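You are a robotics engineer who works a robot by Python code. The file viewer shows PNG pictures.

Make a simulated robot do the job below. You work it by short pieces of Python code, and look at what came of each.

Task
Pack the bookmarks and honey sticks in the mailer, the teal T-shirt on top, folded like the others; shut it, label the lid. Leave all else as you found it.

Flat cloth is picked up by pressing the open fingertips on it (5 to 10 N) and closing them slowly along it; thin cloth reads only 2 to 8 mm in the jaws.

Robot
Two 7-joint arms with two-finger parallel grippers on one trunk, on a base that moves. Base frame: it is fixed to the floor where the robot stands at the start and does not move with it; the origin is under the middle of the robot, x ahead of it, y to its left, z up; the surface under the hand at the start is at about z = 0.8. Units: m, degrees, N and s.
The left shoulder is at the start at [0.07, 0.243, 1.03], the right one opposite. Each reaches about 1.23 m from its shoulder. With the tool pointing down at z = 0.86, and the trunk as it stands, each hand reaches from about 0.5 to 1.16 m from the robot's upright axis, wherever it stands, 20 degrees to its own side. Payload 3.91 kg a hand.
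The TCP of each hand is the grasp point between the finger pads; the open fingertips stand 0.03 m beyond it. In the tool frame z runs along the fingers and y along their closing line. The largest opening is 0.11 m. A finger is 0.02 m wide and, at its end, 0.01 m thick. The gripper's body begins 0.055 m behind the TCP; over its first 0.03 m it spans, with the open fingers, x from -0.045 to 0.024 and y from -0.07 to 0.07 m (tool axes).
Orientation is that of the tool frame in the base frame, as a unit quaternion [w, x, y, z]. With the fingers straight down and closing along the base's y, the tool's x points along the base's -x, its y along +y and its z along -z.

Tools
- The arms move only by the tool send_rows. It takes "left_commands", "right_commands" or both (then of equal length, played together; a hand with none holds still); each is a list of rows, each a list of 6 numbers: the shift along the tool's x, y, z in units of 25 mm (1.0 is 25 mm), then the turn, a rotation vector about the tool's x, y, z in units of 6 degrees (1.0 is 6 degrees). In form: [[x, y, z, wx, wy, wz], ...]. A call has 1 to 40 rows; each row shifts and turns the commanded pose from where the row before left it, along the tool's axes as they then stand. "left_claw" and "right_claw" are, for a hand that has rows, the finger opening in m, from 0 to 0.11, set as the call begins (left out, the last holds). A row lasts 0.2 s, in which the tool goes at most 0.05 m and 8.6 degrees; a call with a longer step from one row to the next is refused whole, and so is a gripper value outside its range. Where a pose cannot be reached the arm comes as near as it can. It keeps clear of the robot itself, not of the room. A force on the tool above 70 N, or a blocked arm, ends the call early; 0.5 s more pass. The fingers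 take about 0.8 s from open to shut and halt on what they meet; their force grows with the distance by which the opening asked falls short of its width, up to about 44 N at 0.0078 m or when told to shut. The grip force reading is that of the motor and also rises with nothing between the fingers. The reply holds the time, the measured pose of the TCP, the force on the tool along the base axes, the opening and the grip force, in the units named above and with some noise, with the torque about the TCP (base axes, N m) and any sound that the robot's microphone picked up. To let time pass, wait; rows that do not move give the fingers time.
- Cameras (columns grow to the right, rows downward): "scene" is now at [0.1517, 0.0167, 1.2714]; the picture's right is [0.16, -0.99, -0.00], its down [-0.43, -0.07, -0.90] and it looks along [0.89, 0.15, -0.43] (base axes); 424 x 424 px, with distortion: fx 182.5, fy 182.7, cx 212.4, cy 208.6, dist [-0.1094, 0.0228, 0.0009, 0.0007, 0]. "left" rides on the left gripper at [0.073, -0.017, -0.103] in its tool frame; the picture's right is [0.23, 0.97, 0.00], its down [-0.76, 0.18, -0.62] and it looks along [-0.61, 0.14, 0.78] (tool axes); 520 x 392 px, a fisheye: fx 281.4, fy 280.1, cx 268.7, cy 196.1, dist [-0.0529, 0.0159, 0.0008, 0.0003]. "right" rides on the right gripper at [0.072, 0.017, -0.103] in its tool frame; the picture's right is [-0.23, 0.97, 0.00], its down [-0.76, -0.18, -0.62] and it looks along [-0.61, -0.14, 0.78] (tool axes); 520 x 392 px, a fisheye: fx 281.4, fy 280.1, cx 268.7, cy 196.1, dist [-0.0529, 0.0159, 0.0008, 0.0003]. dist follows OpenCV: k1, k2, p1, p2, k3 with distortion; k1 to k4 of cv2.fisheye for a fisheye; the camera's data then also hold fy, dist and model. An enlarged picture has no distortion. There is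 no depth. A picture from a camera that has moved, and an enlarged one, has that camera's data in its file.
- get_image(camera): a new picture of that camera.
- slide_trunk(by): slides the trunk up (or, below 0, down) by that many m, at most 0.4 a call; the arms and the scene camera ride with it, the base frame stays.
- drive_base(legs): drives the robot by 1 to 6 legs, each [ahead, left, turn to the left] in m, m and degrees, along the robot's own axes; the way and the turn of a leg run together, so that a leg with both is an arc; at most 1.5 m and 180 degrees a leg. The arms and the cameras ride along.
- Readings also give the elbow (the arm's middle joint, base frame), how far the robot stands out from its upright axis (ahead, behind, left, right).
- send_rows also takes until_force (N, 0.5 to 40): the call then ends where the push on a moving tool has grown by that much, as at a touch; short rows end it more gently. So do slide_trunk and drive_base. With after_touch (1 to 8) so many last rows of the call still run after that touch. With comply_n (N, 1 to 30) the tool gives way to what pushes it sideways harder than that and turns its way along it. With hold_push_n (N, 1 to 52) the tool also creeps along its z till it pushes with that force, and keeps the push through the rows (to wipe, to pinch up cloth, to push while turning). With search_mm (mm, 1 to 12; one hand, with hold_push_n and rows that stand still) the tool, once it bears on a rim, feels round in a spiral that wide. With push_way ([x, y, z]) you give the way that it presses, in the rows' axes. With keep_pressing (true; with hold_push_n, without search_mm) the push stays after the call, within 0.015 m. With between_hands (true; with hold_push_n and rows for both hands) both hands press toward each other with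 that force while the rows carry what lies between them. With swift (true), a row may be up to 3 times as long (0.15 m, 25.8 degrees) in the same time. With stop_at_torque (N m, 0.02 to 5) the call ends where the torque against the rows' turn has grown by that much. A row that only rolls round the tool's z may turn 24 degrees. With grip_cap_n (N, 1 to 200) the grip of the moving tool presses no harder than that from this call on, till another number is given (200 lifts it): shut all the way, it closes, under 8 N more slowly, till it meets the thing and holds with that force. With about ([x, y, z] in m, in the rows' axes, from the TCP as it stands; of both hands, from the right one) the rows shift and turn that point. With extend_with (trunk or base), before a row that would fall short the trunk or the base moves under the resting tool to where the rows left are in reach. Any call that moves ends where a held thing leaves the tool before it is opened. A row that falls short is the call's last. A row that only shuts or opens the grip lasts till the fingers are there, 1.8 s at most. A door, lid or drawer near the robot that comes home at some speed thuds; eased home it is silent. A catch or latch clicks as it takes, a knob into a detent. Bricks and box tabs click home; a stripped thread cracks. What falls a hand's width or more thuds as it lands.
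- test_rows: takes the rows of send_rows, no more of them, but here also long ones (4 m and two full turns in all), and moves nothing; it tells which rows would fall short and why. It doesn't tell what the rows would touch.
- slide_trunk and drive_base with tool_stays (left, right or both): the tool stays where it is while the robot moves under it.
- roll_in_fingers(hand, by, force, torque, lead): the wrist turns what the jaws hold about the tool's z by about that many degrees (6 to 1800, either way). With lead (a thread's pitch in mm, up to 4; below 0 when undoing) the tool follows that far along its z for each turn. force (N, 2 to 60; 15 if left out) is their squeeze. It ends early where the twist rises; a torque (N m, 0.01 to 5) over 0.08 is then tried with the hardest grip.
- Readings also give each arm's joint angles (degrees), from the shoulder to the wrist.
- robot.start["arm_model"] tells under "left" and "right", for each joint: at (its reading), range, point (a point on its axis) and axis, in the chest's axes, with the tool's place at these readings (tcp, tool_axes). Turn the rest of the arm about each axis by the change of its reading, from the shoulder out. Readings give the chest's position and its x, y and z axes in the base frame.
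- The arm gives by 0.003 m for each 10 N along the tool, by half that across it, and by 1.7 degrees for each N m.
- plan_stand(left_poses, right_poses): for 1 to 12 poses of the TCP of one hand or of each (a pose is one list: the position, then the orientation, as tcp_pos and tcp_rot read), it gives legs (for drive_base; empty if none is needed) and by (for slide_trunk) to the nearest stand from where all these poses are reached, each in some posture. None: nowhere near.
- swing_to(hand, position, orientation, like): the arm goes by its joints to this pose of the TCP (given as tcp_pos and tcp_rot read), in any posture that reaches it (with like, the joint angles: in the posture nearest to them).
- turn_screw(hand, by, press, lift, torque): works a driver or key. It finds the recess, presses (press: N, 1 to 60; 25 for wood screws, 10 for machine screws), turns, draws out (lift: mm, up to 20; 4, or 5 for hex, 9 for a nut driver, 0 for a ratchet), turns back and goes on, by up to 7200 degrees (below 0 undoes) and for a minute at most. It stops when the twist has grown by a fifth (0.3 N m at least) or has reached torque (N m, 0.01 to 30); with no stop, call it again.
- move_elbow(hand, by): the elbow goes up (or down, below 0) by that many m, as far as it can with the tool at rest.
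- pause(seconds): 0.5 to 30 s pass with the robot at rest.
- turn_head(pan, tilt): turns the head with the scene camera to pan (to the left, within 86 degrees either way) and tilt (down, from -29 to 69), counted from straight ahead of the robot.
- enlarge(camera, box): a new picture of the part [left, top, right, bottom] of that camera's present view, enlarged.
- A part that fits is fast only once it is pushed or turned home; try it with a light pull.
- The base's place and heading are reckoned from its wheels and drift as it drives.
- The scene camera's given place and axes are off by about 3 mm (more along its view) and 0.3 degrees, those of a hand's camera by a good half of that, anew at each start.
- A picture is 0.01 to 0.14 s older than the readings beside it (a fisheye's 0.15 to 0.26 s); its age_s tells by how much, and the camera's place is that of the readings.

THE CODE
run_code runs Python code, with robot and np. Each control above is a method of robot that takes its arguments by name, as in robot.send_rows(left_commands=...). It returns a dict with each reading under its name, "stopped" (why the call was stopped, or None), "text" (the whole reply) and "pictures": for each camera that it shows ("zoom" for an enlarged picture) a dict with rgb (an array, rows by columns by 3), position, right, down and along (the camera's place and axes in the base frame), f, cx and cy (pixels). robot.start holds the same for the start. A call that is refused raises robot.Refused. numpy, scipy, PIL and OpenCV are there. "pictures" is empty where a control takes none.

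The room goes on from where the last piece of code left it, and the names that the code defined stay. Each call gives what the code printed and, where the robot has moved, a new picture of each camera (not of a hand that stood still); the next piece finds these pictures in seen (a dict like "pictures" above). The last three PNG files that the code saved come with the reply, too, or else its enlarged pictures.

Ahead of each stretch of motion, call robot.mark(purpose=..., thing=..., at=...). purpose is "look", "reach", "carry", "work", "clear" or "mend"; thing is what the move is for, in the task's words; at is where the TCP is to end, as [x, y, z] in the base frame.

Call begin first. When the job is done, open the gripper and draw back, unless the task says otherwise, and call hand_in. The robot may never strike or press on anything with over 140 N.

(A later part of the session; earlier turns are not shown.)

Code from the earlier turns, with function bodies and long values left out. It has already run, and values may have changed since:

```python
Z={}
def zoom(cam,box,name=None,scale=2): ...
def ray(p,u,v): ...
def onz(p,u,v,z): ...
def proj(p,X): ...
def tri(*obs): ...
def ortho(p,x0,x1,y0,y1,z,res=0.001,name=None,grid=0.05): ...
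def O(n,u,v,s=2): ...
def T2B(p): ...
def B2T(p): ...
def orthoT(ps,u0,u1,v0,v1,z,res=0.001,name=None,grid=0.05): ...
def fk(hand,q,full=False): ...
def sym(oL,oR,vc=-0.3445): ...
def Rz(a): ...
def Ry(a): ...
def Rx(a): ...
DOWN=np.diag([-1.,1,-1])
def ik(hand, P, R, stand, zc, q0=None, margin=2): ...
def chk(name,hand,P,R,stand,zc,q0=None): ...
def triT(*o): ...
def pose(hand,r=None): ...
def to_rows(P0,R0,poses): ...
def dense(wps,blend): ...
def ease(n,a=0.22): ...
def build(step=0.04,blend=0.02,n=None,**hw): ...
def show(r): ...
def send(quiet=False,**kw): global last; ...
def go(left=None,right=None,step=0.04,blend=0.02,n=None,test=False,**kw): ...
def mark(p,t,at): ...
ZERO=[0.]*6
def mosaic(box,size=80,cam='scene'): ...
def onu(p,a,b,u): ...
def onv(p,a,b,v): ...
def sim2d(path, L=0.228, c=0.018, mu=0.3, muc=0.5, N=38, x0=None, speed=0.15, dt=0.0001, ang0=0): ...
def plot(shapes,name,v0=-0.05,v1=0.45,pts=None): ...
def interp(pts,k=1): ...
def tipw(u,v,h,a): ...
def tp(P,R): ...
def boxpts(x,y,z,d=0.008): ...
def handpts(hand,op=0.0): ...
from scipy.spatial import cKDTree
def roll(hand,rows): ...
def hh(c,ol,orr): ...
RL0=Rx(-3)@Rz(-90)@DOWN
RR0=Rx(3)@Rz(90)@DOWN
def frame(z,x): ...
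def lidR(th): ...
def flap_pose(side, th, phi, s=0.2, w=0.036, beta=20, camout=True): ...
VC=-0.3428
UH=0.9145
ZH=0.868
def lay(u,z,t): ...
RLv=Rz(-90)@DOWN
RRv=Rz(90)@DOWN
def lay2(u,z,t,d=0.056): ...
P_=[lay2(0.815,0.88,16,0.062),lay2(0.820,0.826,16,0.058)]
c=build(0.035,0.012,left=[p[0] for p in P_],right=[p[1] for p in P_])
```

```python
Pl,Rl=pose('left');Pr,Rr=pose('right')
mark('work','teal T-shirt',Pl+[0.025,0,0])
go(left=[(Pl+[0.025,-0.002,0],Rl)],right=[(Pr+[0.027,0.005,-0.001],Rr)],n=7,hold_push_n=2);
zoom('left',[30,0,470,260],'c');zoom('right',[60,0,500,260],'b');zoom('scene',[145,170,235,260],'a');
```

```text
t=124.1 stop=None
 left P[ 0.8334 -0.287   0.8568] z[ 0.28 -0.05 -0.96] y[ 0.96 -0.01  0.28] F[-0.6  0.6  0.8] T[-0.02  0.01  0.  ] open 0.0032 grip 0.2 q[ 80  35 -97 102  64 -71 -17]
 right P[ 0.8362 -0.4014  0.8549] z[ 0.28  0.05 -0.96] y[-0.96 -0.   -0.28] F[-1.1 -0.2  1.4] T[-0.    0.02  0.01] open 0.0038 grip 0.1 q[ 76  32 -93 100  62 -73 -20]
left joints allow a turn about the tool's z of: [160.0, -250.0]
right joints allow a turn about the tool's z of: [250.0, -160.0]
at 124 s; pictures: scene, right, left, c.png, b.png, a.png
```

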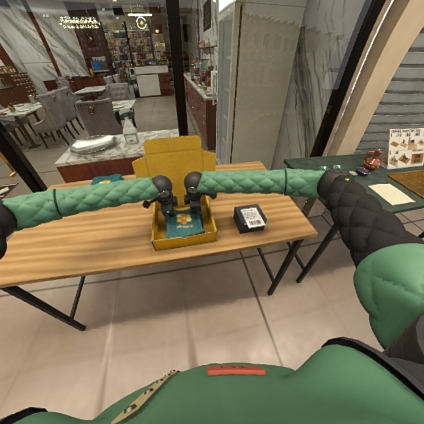

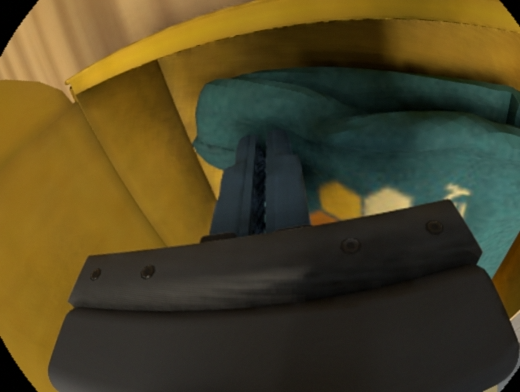

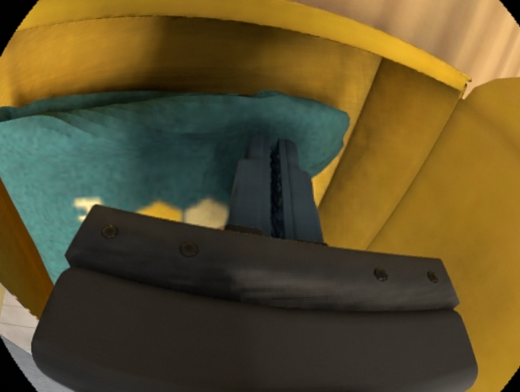

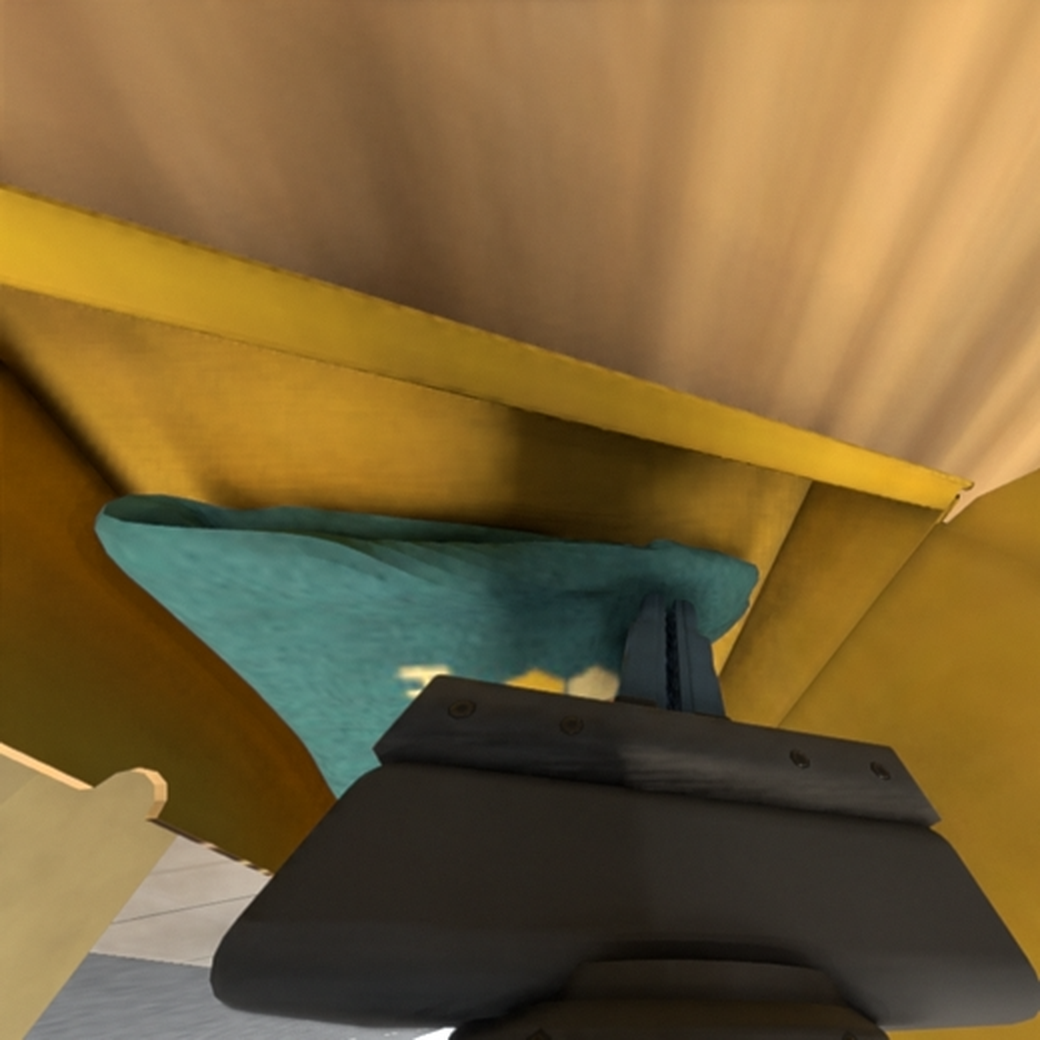

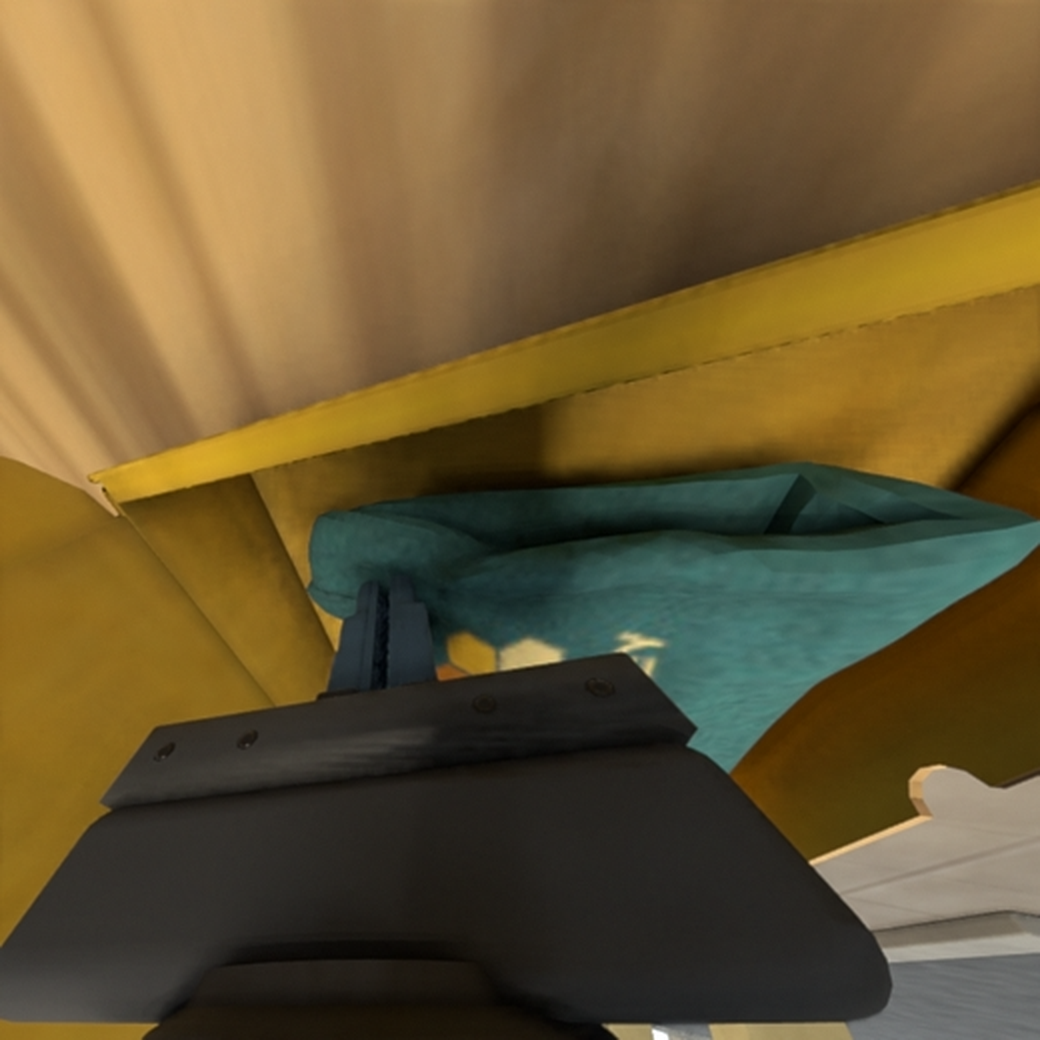

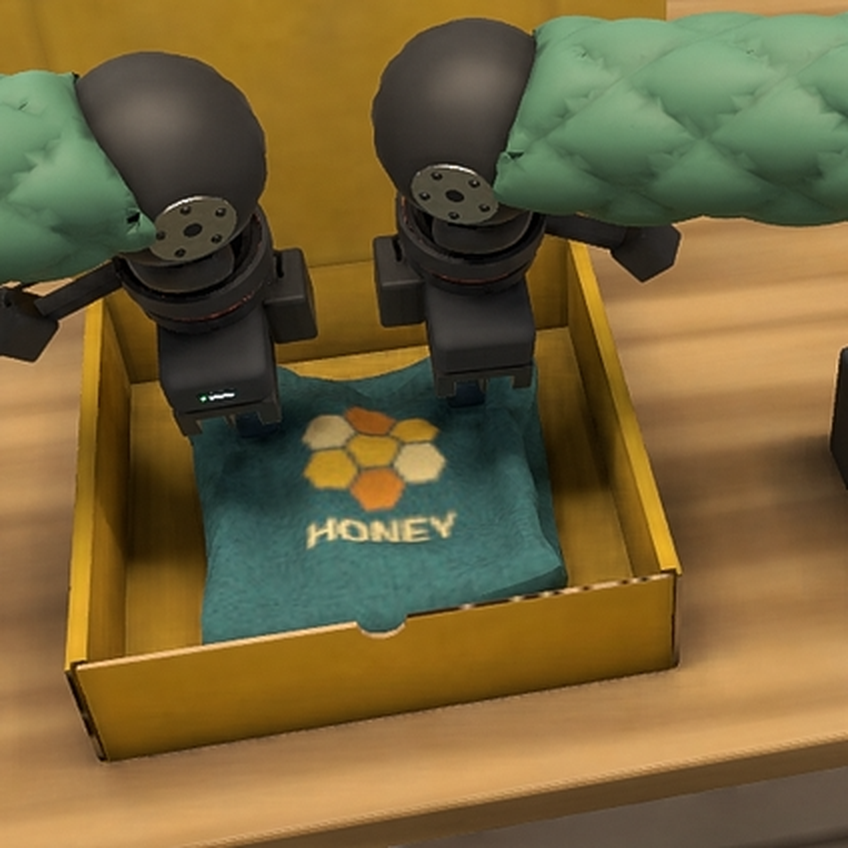

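```python
def lidpts(th=90,phi=0,psi=0):
    L_=boxpts((0,0),(-0.1235,0.1235),(0,0.25),0.006); out=[L_]
    T_=boxpts((0,0),(-0.118,0.118),(0,0.06),0.006)@Ry(-psi).T+[0,0,0.25]; out.append(T_)
    F=boxpts((0,0),(0,0.058),(0,0.241),0.005); wmax=np.interp(F[:,2],[0,0.01,0.04,0.105,0.22,0.241],[0,0.017,0.037,0.058,0.058,0]); F=F[F[:,1]<=wmax+1e-6]
    for sd in(1,-1): out.append((F*[1,sd,1])@Rz(sd*phi).T+[0,sd*0.1235,0])
    return [o@lidR(th).T+[UH,VC,ZH] for o in out]
def boxwalls():
    return np.vstack([boxpts((0.6585,0.6615),(VC-0.135,VC+0.135),(0.8,0.868),0.005),boxpts((0.6585,0.916),(VC+0.126,VC+0.135),(0.8,0.868),0.005),boxpts((0.6585,0.916),(VC-0.135,VC-0.126),(0.8,0.868),0.005)])
def clear(c,obst,op):
    t=cKDTree(obst); o={}
    for h in('left','right'):
        if h+'_commands' in c:
            hp=handpts(h,op); o[h]=np.array([t.query(hp@R.T+P)[0].min() for P,R in roll(h,c[h+'_commands'])]).round(3)
    return o
def wpf(sd):
    P,R=flap_pose(sd,90,0); z=R[:,2]; h='left' if sd>0 else 'right'; P0,R0=pose(h)
    return [(P0+[-0.012,sd*0.003,0.07],R0),(P-0.03*z+[-0.105,0,0],Ry(-5)@R),(P-0.062*z+[-0.07,0,0],R),(P-0.058*z,R)]
c=build(0.04,0.014,left=wpf(1),right=wpf(-1)); print(clear(c,np.vstack(lidpts()+[boxwalls()]),0.03)); print(hh(c,0.03,0.03).min(),robot.test_rows(**c)['text'])
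mark('reach','mailer lid',flap_pose(1,90,0)[0])
send(**c,left_claw=0.03,right_claw=0.03);
zoom('scene',[130,125,240,255],'a');
```

```text
{'left': array([0.031, 0.035, 0.04 , 0.04 , 0.04 , 0.039, 0.041, 0.045, 0.055, 0.057, 0.037, 0.033, 0.036]), 'right': array([0.028, 0.032, 0.037, 0.038, 0.038, 0.038, 0.04 , 0.044, 0.055, 0.057, 0.037, 0.033, 0.036])}
0.026 every row is in reach
t=127.2 stop=None
 left P[ 0.9127 -0.1531  1.1514] z[ 0.   -0.35 -0.94] y[1.   0.01 0.  ] F[-0.4 -0.4  0.1] T[ 0.    0.01 -0.01] open 0.0300 grip 0.2 q[ 92  44 -81  88 104 -85 -43]
 right P[ 0.9139 -0.5324  1.1514] z[ 0.    0.34 -0.94] y[-1.  0. -0.] F[ 0.5  0.4 -0.5] T[0.02 0.   0.  ] open 0.0300 grip 0.1 q[ 89  40 -77  86 102 -88 -44]
left joints allow a turn about the tool's z of: [120.0, -220.0]
right joints allow a turn about the tool's z of: [220.0, -120.0]
at 127 s; pictures: scene, right, left, a.png
```

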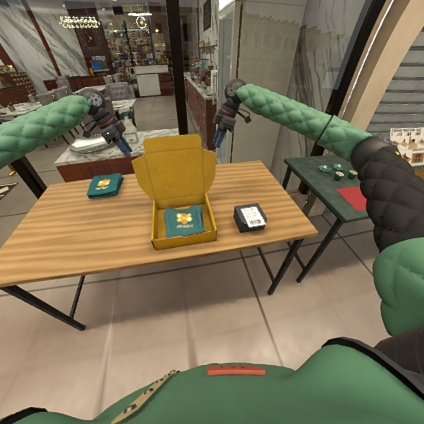

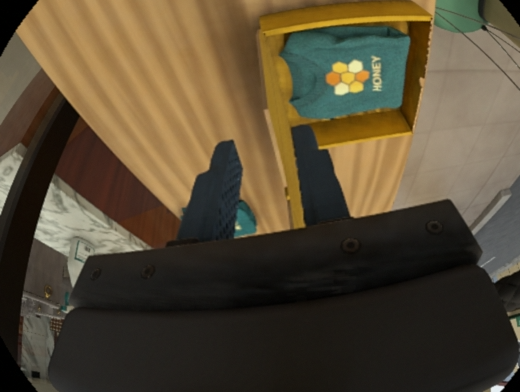

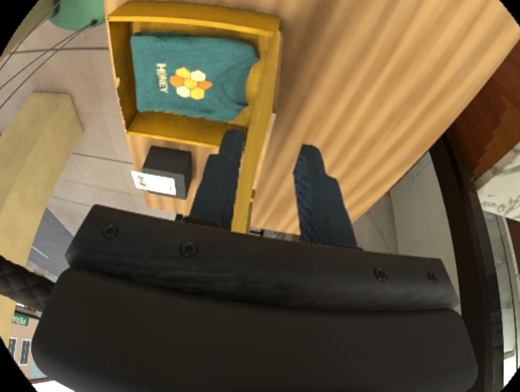

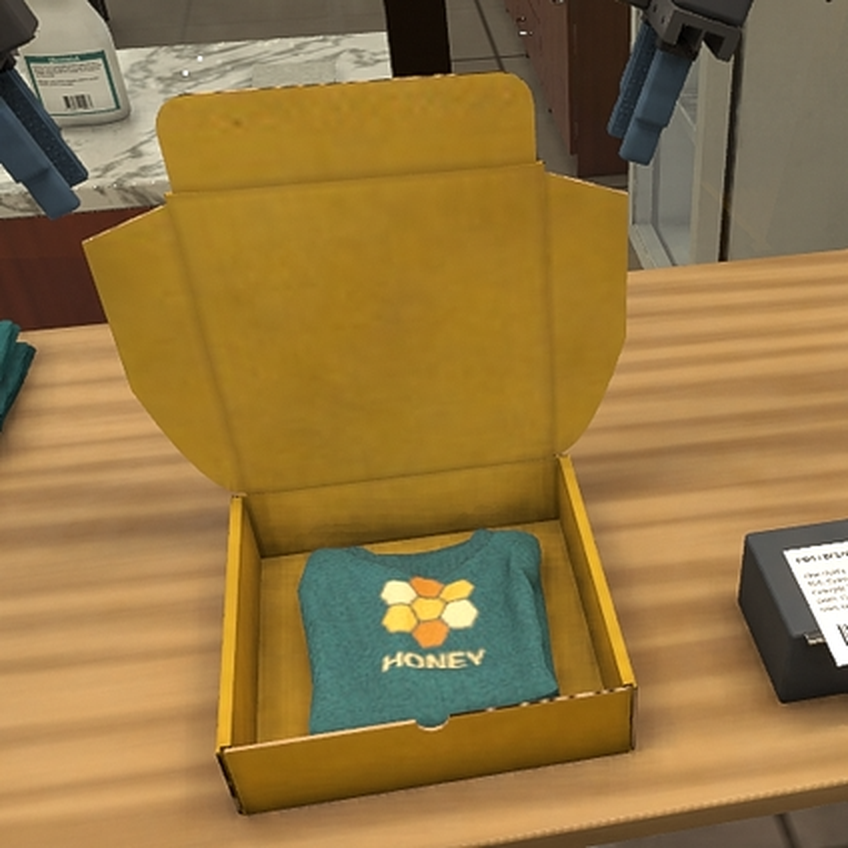

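```python
zoom('left',[100,0,330,240],'c');zoom('right',[210,0,440,240],'b');
orthoT([Z['c']],0.62,0.96,-0.51,-0.17,0.83,res=0.0004,name='o1');
```

```text
at 127 s; pictures: c.png, b.png, o1.png
```

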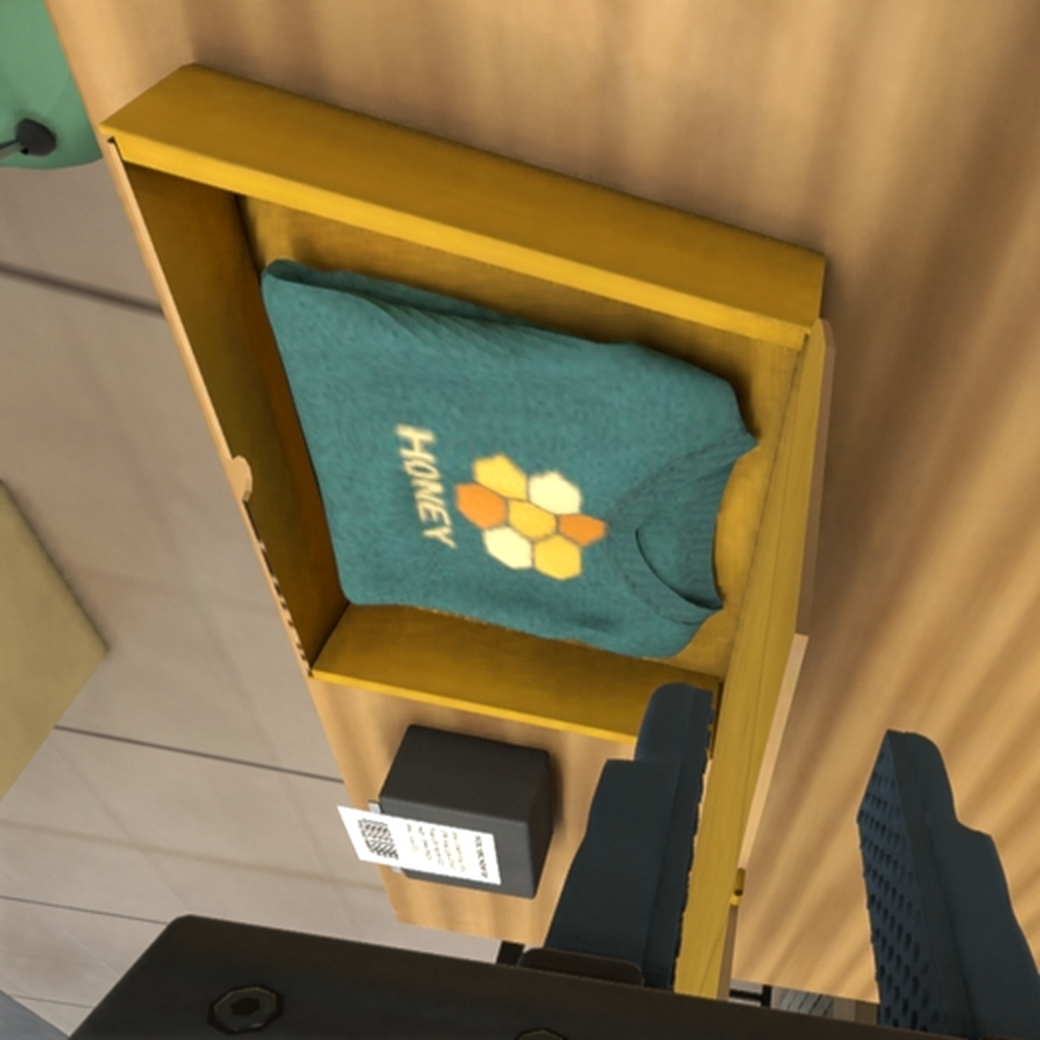

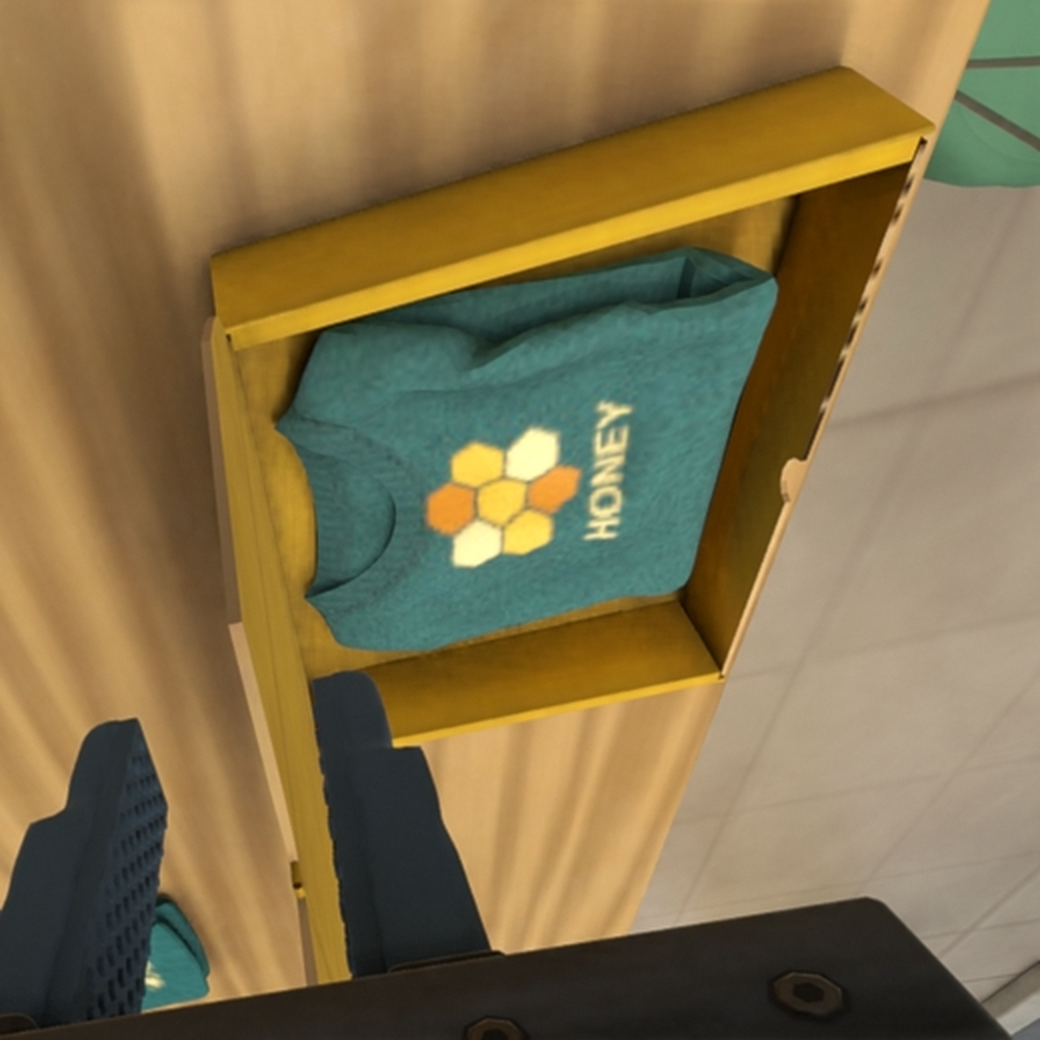

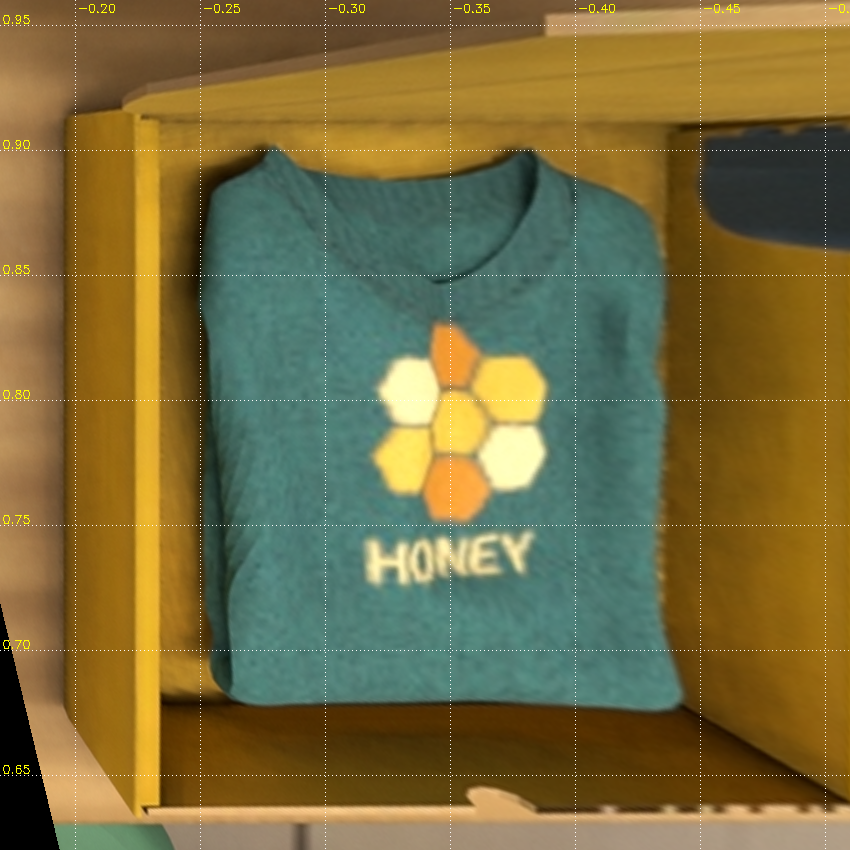

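```python
print('L tip',triT(O('a',82,241),O('c',801,636)),'R tip',triT(O('a',629,194),O('b',235,624)))
print('L tip@z',B2T(onz(*O('c',801,636),1.089)),'R',B2T(onz(*O('b',235,624),1.089)))
print('FL',triT(O('c',101,127),O('b',724,681),O('a',217,751)),'FR',triT(O('c',308,677),O('b',935,128),O('a',637,686)))
print('BL',B2T(onz(*O('c',819,320),0.868)),'BR',B2T(onz(*O('b',216,318),0.868)))
print('fold',triT(O('c',265,275),O('b',686,585)),triT(O('c',346,598),O('b',776,282)))
print('label',triT(O('c',338,806),O('a',834,665)) )
```

```text
L tip (array([ 0.9126, -0.1591,  1.0925]), [0.0006, 0.0006]) R tip (array([ 0.9143, -0.5231,  1.0896]), [0.0007, 0.0007])
L tip@z [ 0.9135 -0.163   1.089 ] R [ 0.914  -0.5235  1.089 ]
FL (array([ 0.6588, -0.2069,  0.8678]), [0.0006, 0.0008, 0.001]) FR (array([ 0.6589, -0.4766,  0.8673]), [0.001, 0.0012, 0.001])
BL [ 0.9149 -0.2028  0.868 ] BR [ 0.9149 -0.4832  0.868 ]
fold (array([ 0.6824, -0.2611,  0.8337]), [0.0014, 0.0014]) (array([ 0.6845, -0.4264,  0.8432]), [0.0003, 0.0003])
label (array([ 0.6486, -0.6094,  0.8719]), [0.0002, 0.0002])
at 127 s; pictures: none, as the robot has not moved
```

```python
UH=0.9138;VC=-0.342;ZH=0.869
go(left=[flap_pose(1,90,0)],right=[flap_pose(-1,90,0)],step=0.025,left_claw=0.02,right_claw=0.02);
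send(left_commands=[ZERO],right_commands=[ZERO],left_claw=0.0,right_claw=0.0,grip_cap_n=10);
zoom('scene',[130,125,240,255],'a');
```

```text
t=128.4 stop=None
 left P[ 0.9141 -0.1718  1.0979] z[-0.   -0.34 -0.94] y[ 1. -0. -0.] F[-0.1  0.3  0.2] T[-0.04  0.02  0.03] open 0.0201 grip 0.0 q[ 87  43 -81  88 101 -82 -43]
 right P[ 0.9164 -0.5109  1.0954] z[ 0.    0.34 -0.94] y[-1. -0. -0.] F[0.9 0.  0.3] T[ 0.01  0.02 -0.03] open 0.0196 grip 0.0 q[ 85  38 -78  86  99 -84 -44]
left joints allow a turn about the tool's z of: [120.0, -220.0]
right joints allow a turn about the tool's z of: [220.0, -120.0]
t=131.0 stop=None
 left P[ 0.9141 -0.1718  1.0984] z[-0.   -0.34 -0.94] y[ 1.  0. -0.] F[-0.1  1.5  0.7] T[-0.02 -0.06 -0.02] open 0.0024 grip 23.8 q[ 88  43 -83  89 102 -81 -43]
 right P[ 0.9156 -0.5115  1.0969] z[-0.    0.34 -0.94] y[-1.   -0.01  0.  ] F[ 0.6 -0.7  0.5] T[ 0.08 -0.   -0.02] open 0.0027 grip 10.2 q[ 85  39 -78  86  99 -84 -44]
left joints allow a turn about the tool's z of: [120.0, -220.0]
right joints allow a turn about the tool's z of: [220.0, -120.0]
at 131 s; pictures: scene, right, left, a.png
```

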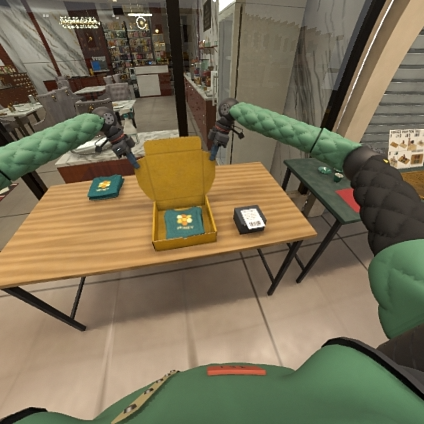

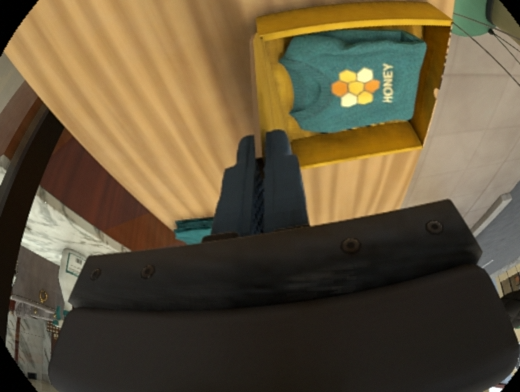

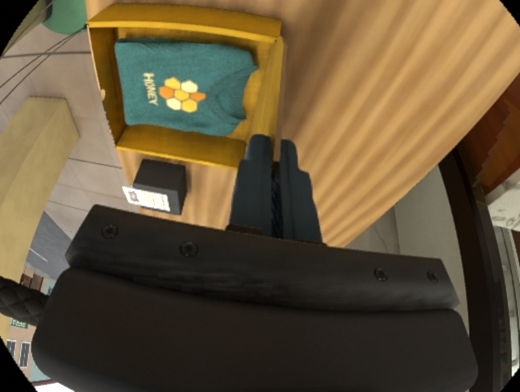

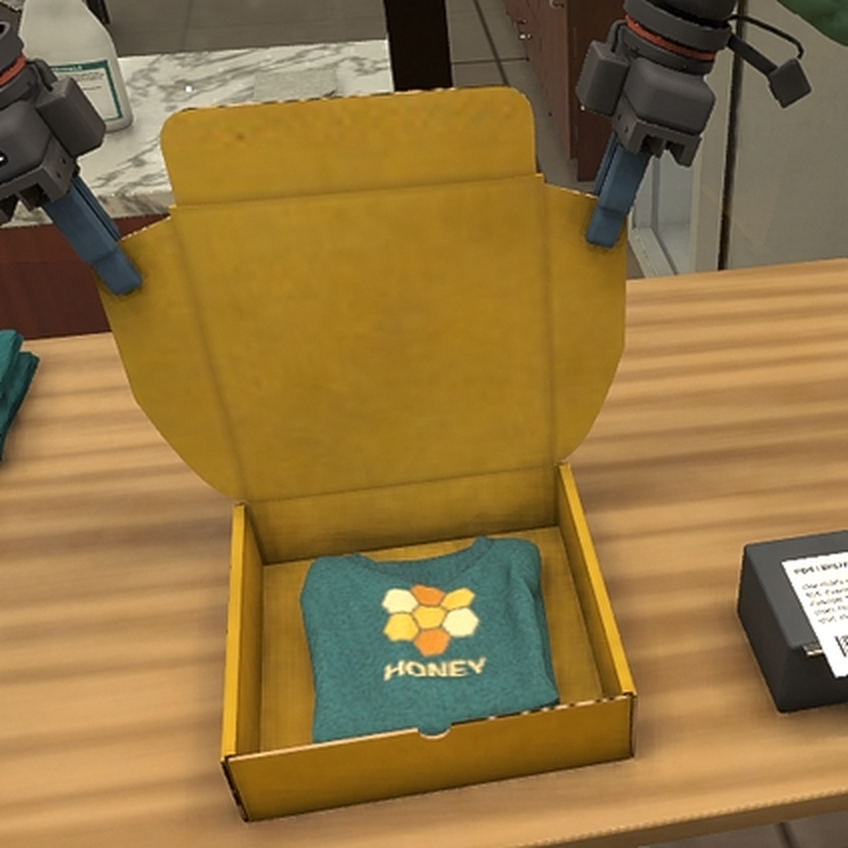

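```python
def seq(fn,a,b,n):
    t=ease(n); a=np.array(a,float); b=np.array(b,float)
    return to_rows(*fn(*a),[fn(*(a+(b-a)*x)) for x in t])
def flaprows(a,b,n): return dict(left_commands=seq(lambda th,ph:flap_pose(1,th,ph),a,b,n),right_commands=seq(lambda th,ph:flap_pose(-1,th,ph),a,b,n))
c=flaprows((90,0),(90,102),22); print(hh(c,0.003,0.003).min(),robot.test_rows(**c)['text'])
mark('work','mailer lid',flap_pose(1,90,102)[0])
send(**flaprows((90,0),(90,50),11));
zoom('scene',[130,125,240,255],'a');
```

```text
0.057 every row is in reach
t=134.0 stop=None
 left P[ 0.8782 -0.1881  1.0966] z[ 0.26 -0.22 -0.94] y[ 0.65  0.76 -0.  ] F[0.5 0.6 0.3] T[-0.07 -0.03 -0.15] open 0.0024 grip 24.1 q[ 91  46 -87 102  85 -74  18]
 right P[ 0.8773 -0.4958  1.0982] z[ 0.26  0.22 -0.94] y[-0.65  0.76  0.  ] F[-0.6 -0.6 -2.4] T[0.02 0.   0.18] open 0.0028 grip 10.2 q[ 87  42 -82 100  83 -77  16]
left joints allow a turn about the tool's z of: [190.0, -150.0]
right joints allow a turn about the tool's z of: [160.0, -180.0]
at 134 s; pictures: scene, right, left, a.png
```

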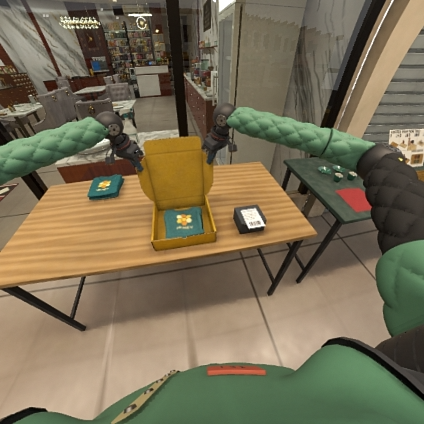

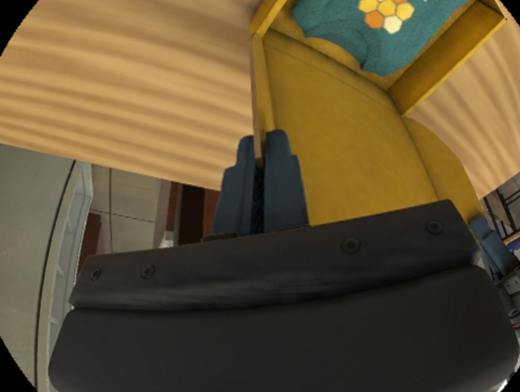

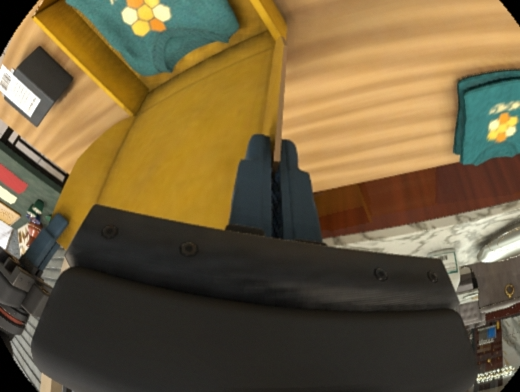

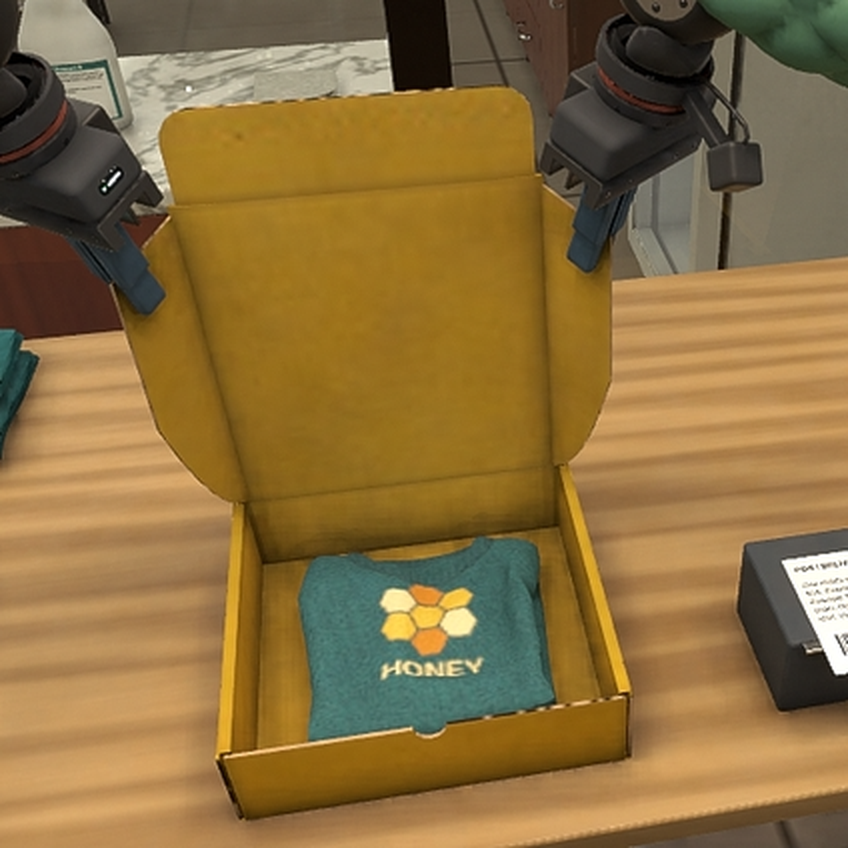

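```python
send(**flaprows((90,50),(90,103),11));
c=flaprows((90,103),(24,100),18); print(hh(c,0.003,0.003).min(),robot.test_rows(**c)['text'],clear(c,boxwalls(),0.003))
mark('work','mailer lid',flap_pose(1,24,100)[0])
send(**flaprows((90,103),(55,103),10));
zoom('scene',[130,125,240,255],'a');
```

```text
t=136.6 stop=None
 left P[ 0.8694 -0.2305  1.0967] z[ 0.33  0.08 -0.94] y[-0.22  0.98  0.  ] F[ 0.8 -2.4  1.3] T[-0.13 -0.09 -0.24] open 0.0025 grip 24.0 q[ 94  38 -90 103  74 -88  79]
 right P[ 0.8688 -0.4535  1.0968] z[ 0.33 -0.07 -0.94] y[ 0.21  0.98 -0.  ] F[ 0.4  1.6 -2.6] T[ 0.04 -0.14  0.27] open 0.0031 grip 11.2 q[ 90  35 -85 102  71 -90  77]
left joints allow a turn about the tool's z of: [250.0, -110.0]
right joints allow a turn about the tool's z of: [100.0, -250.0]
0.051 every row is in reach {'left': array([0.196, 0.194, 0.19 , 0.185, 0.178, 0.17 , 0.161, 0.151, 0.141, 0.129, 0.113, 0.097, 0.084, 0.073, 0.063, 0.051, 0.043, 0.039]), 'right': array([0.196, 0.194, 0.19 , 0.184, 0.177, 0.17 , 0.161, 0.151, 0.14 , 0.129, 0.112, 0.096, 0.083, 0.073, 0.062, 0.05 , 0.042, 0.038])}
t=138.9 stop=None
 left P[ 0.7437 -0.2294  1.0309] z[ 0.82  0.07 -0.57] y[-0.18  0.98 -0.12] F[ 0.3 -1.8  4.3] T[ 0.1  -0.24 -0.3 ] open 0.0032 grip 11.7 q[ 87  45 -99 130  26 -88 106]
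 right P[ 0.7446 -0.4547  1.0299] z[ 0.81 -0.07 -0.58] y[0.17 0.98 0.13] F[ 1.2  2.7 -0.7] T[-0.14 -0.01  0.22] open 0.0031 grip 11.3 q[ 84  43 -95 129  25 -88 103]
left joints allow a turn about the tool's z of: [310.0, -150.0]
right joints allow a turn about the tool's z of: [150.0, -310.0]
at 139 s; pictures: scene, right, left, a.png
```

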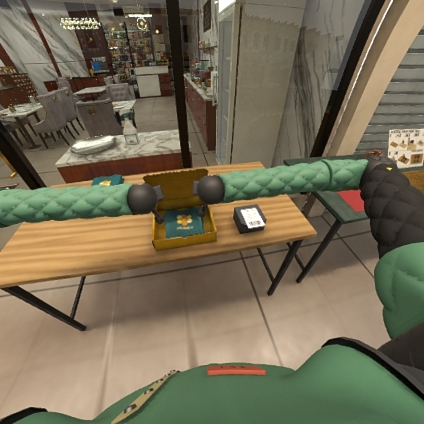

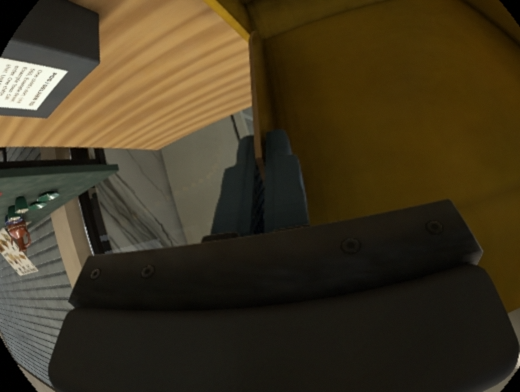

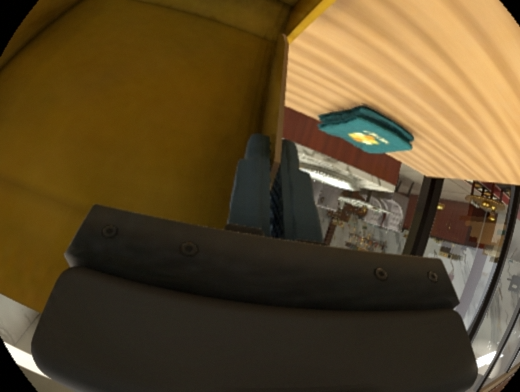

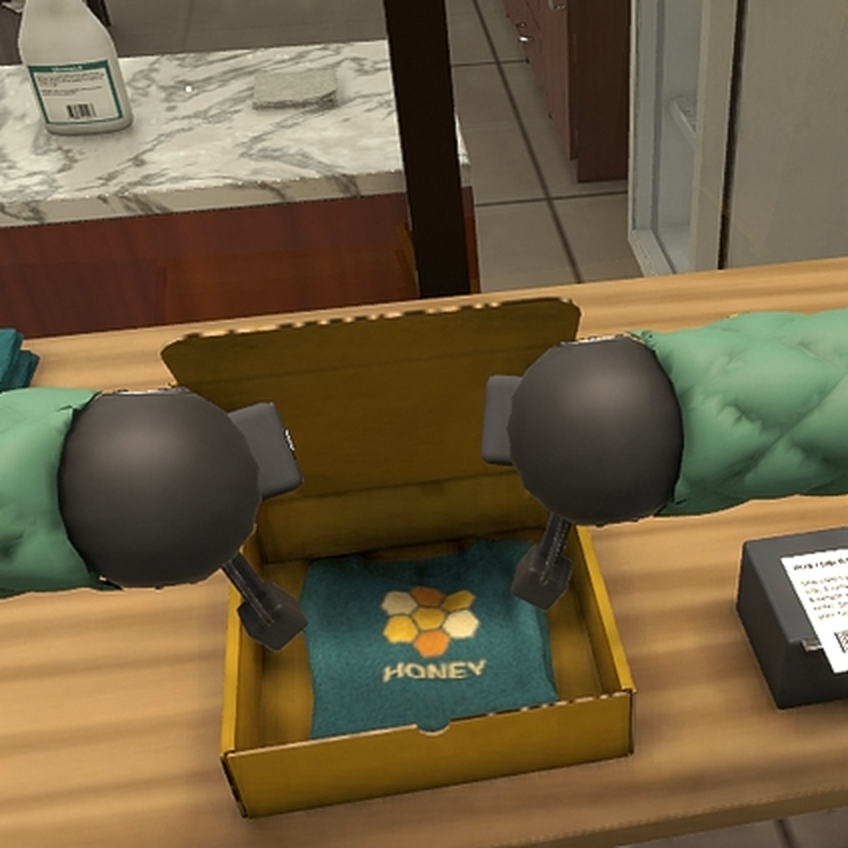

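```python
zoom('left',[230,0,350,170],'c');zoom('right',[195,0,315,170],'b');
```

```text
at 139 s; pictures: c.png, b.png
```

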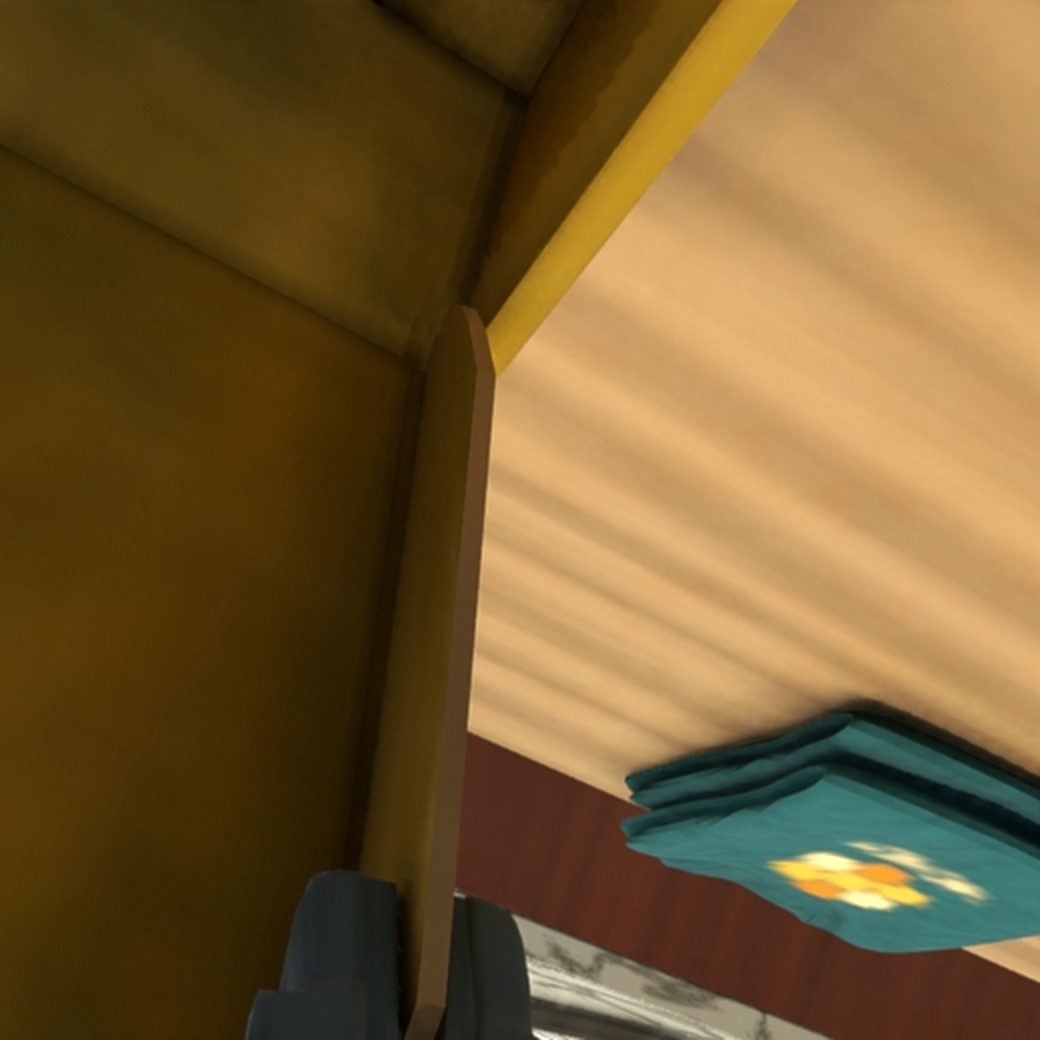

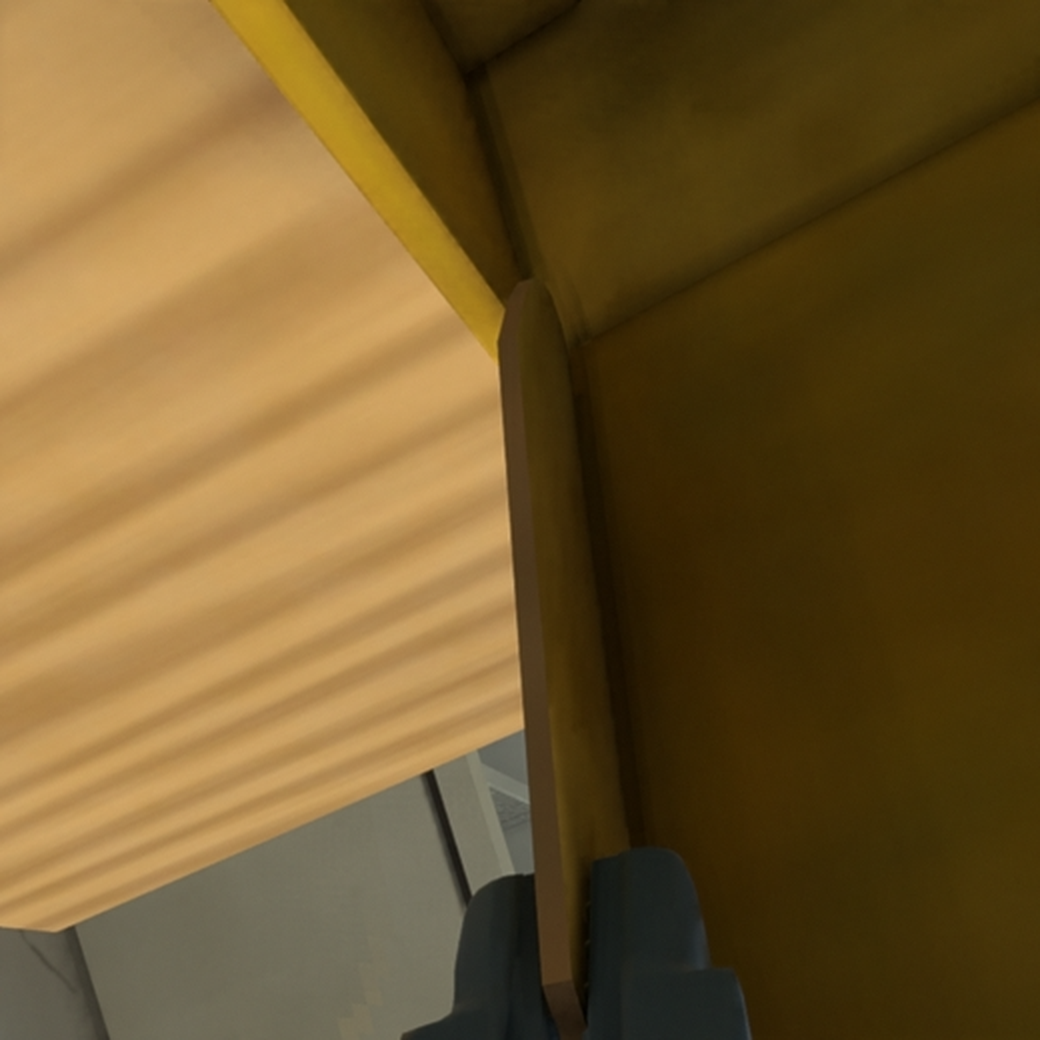

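```python
send(**flaprows((55,103),(23,101),10));
zoom('scene',[130,160,240,270],'a');zoom('left',[150,0,400,200],'c');zoom('right',[140,0,390,200],'b');
```

```text
t=141.3 stop=None
 left P[ 0.6847 -0.2253  0.9169] z[ 1.    0.06 -0.06] y[-0.06  0.98 -0.17] F[-1.2 -3.7  1.4] T[ 0.25 -0.01 -0.18] open 0.0033 grip 12.5 q[  75   42 -116  130  -28  -99  119]
 right P[ 0.6847 -0.4568  0.9164] z[ 1.   -0.06 -0.05] y[0.07 0.98 0.17] F[0.3 3.4 0.6] T[-0.21 -0.1   0.18] open 0.0032 grip 12.9 q[  71   41 -111  128  -29  -96  116]
left joints allow a turn about the tool's z of: [320.0, -140.0]
right joints allow a turn about the tool's z of: [140.0, -320.0]
at 141 s; pictures: scene, right, left, a.png, c.png, b.png
```

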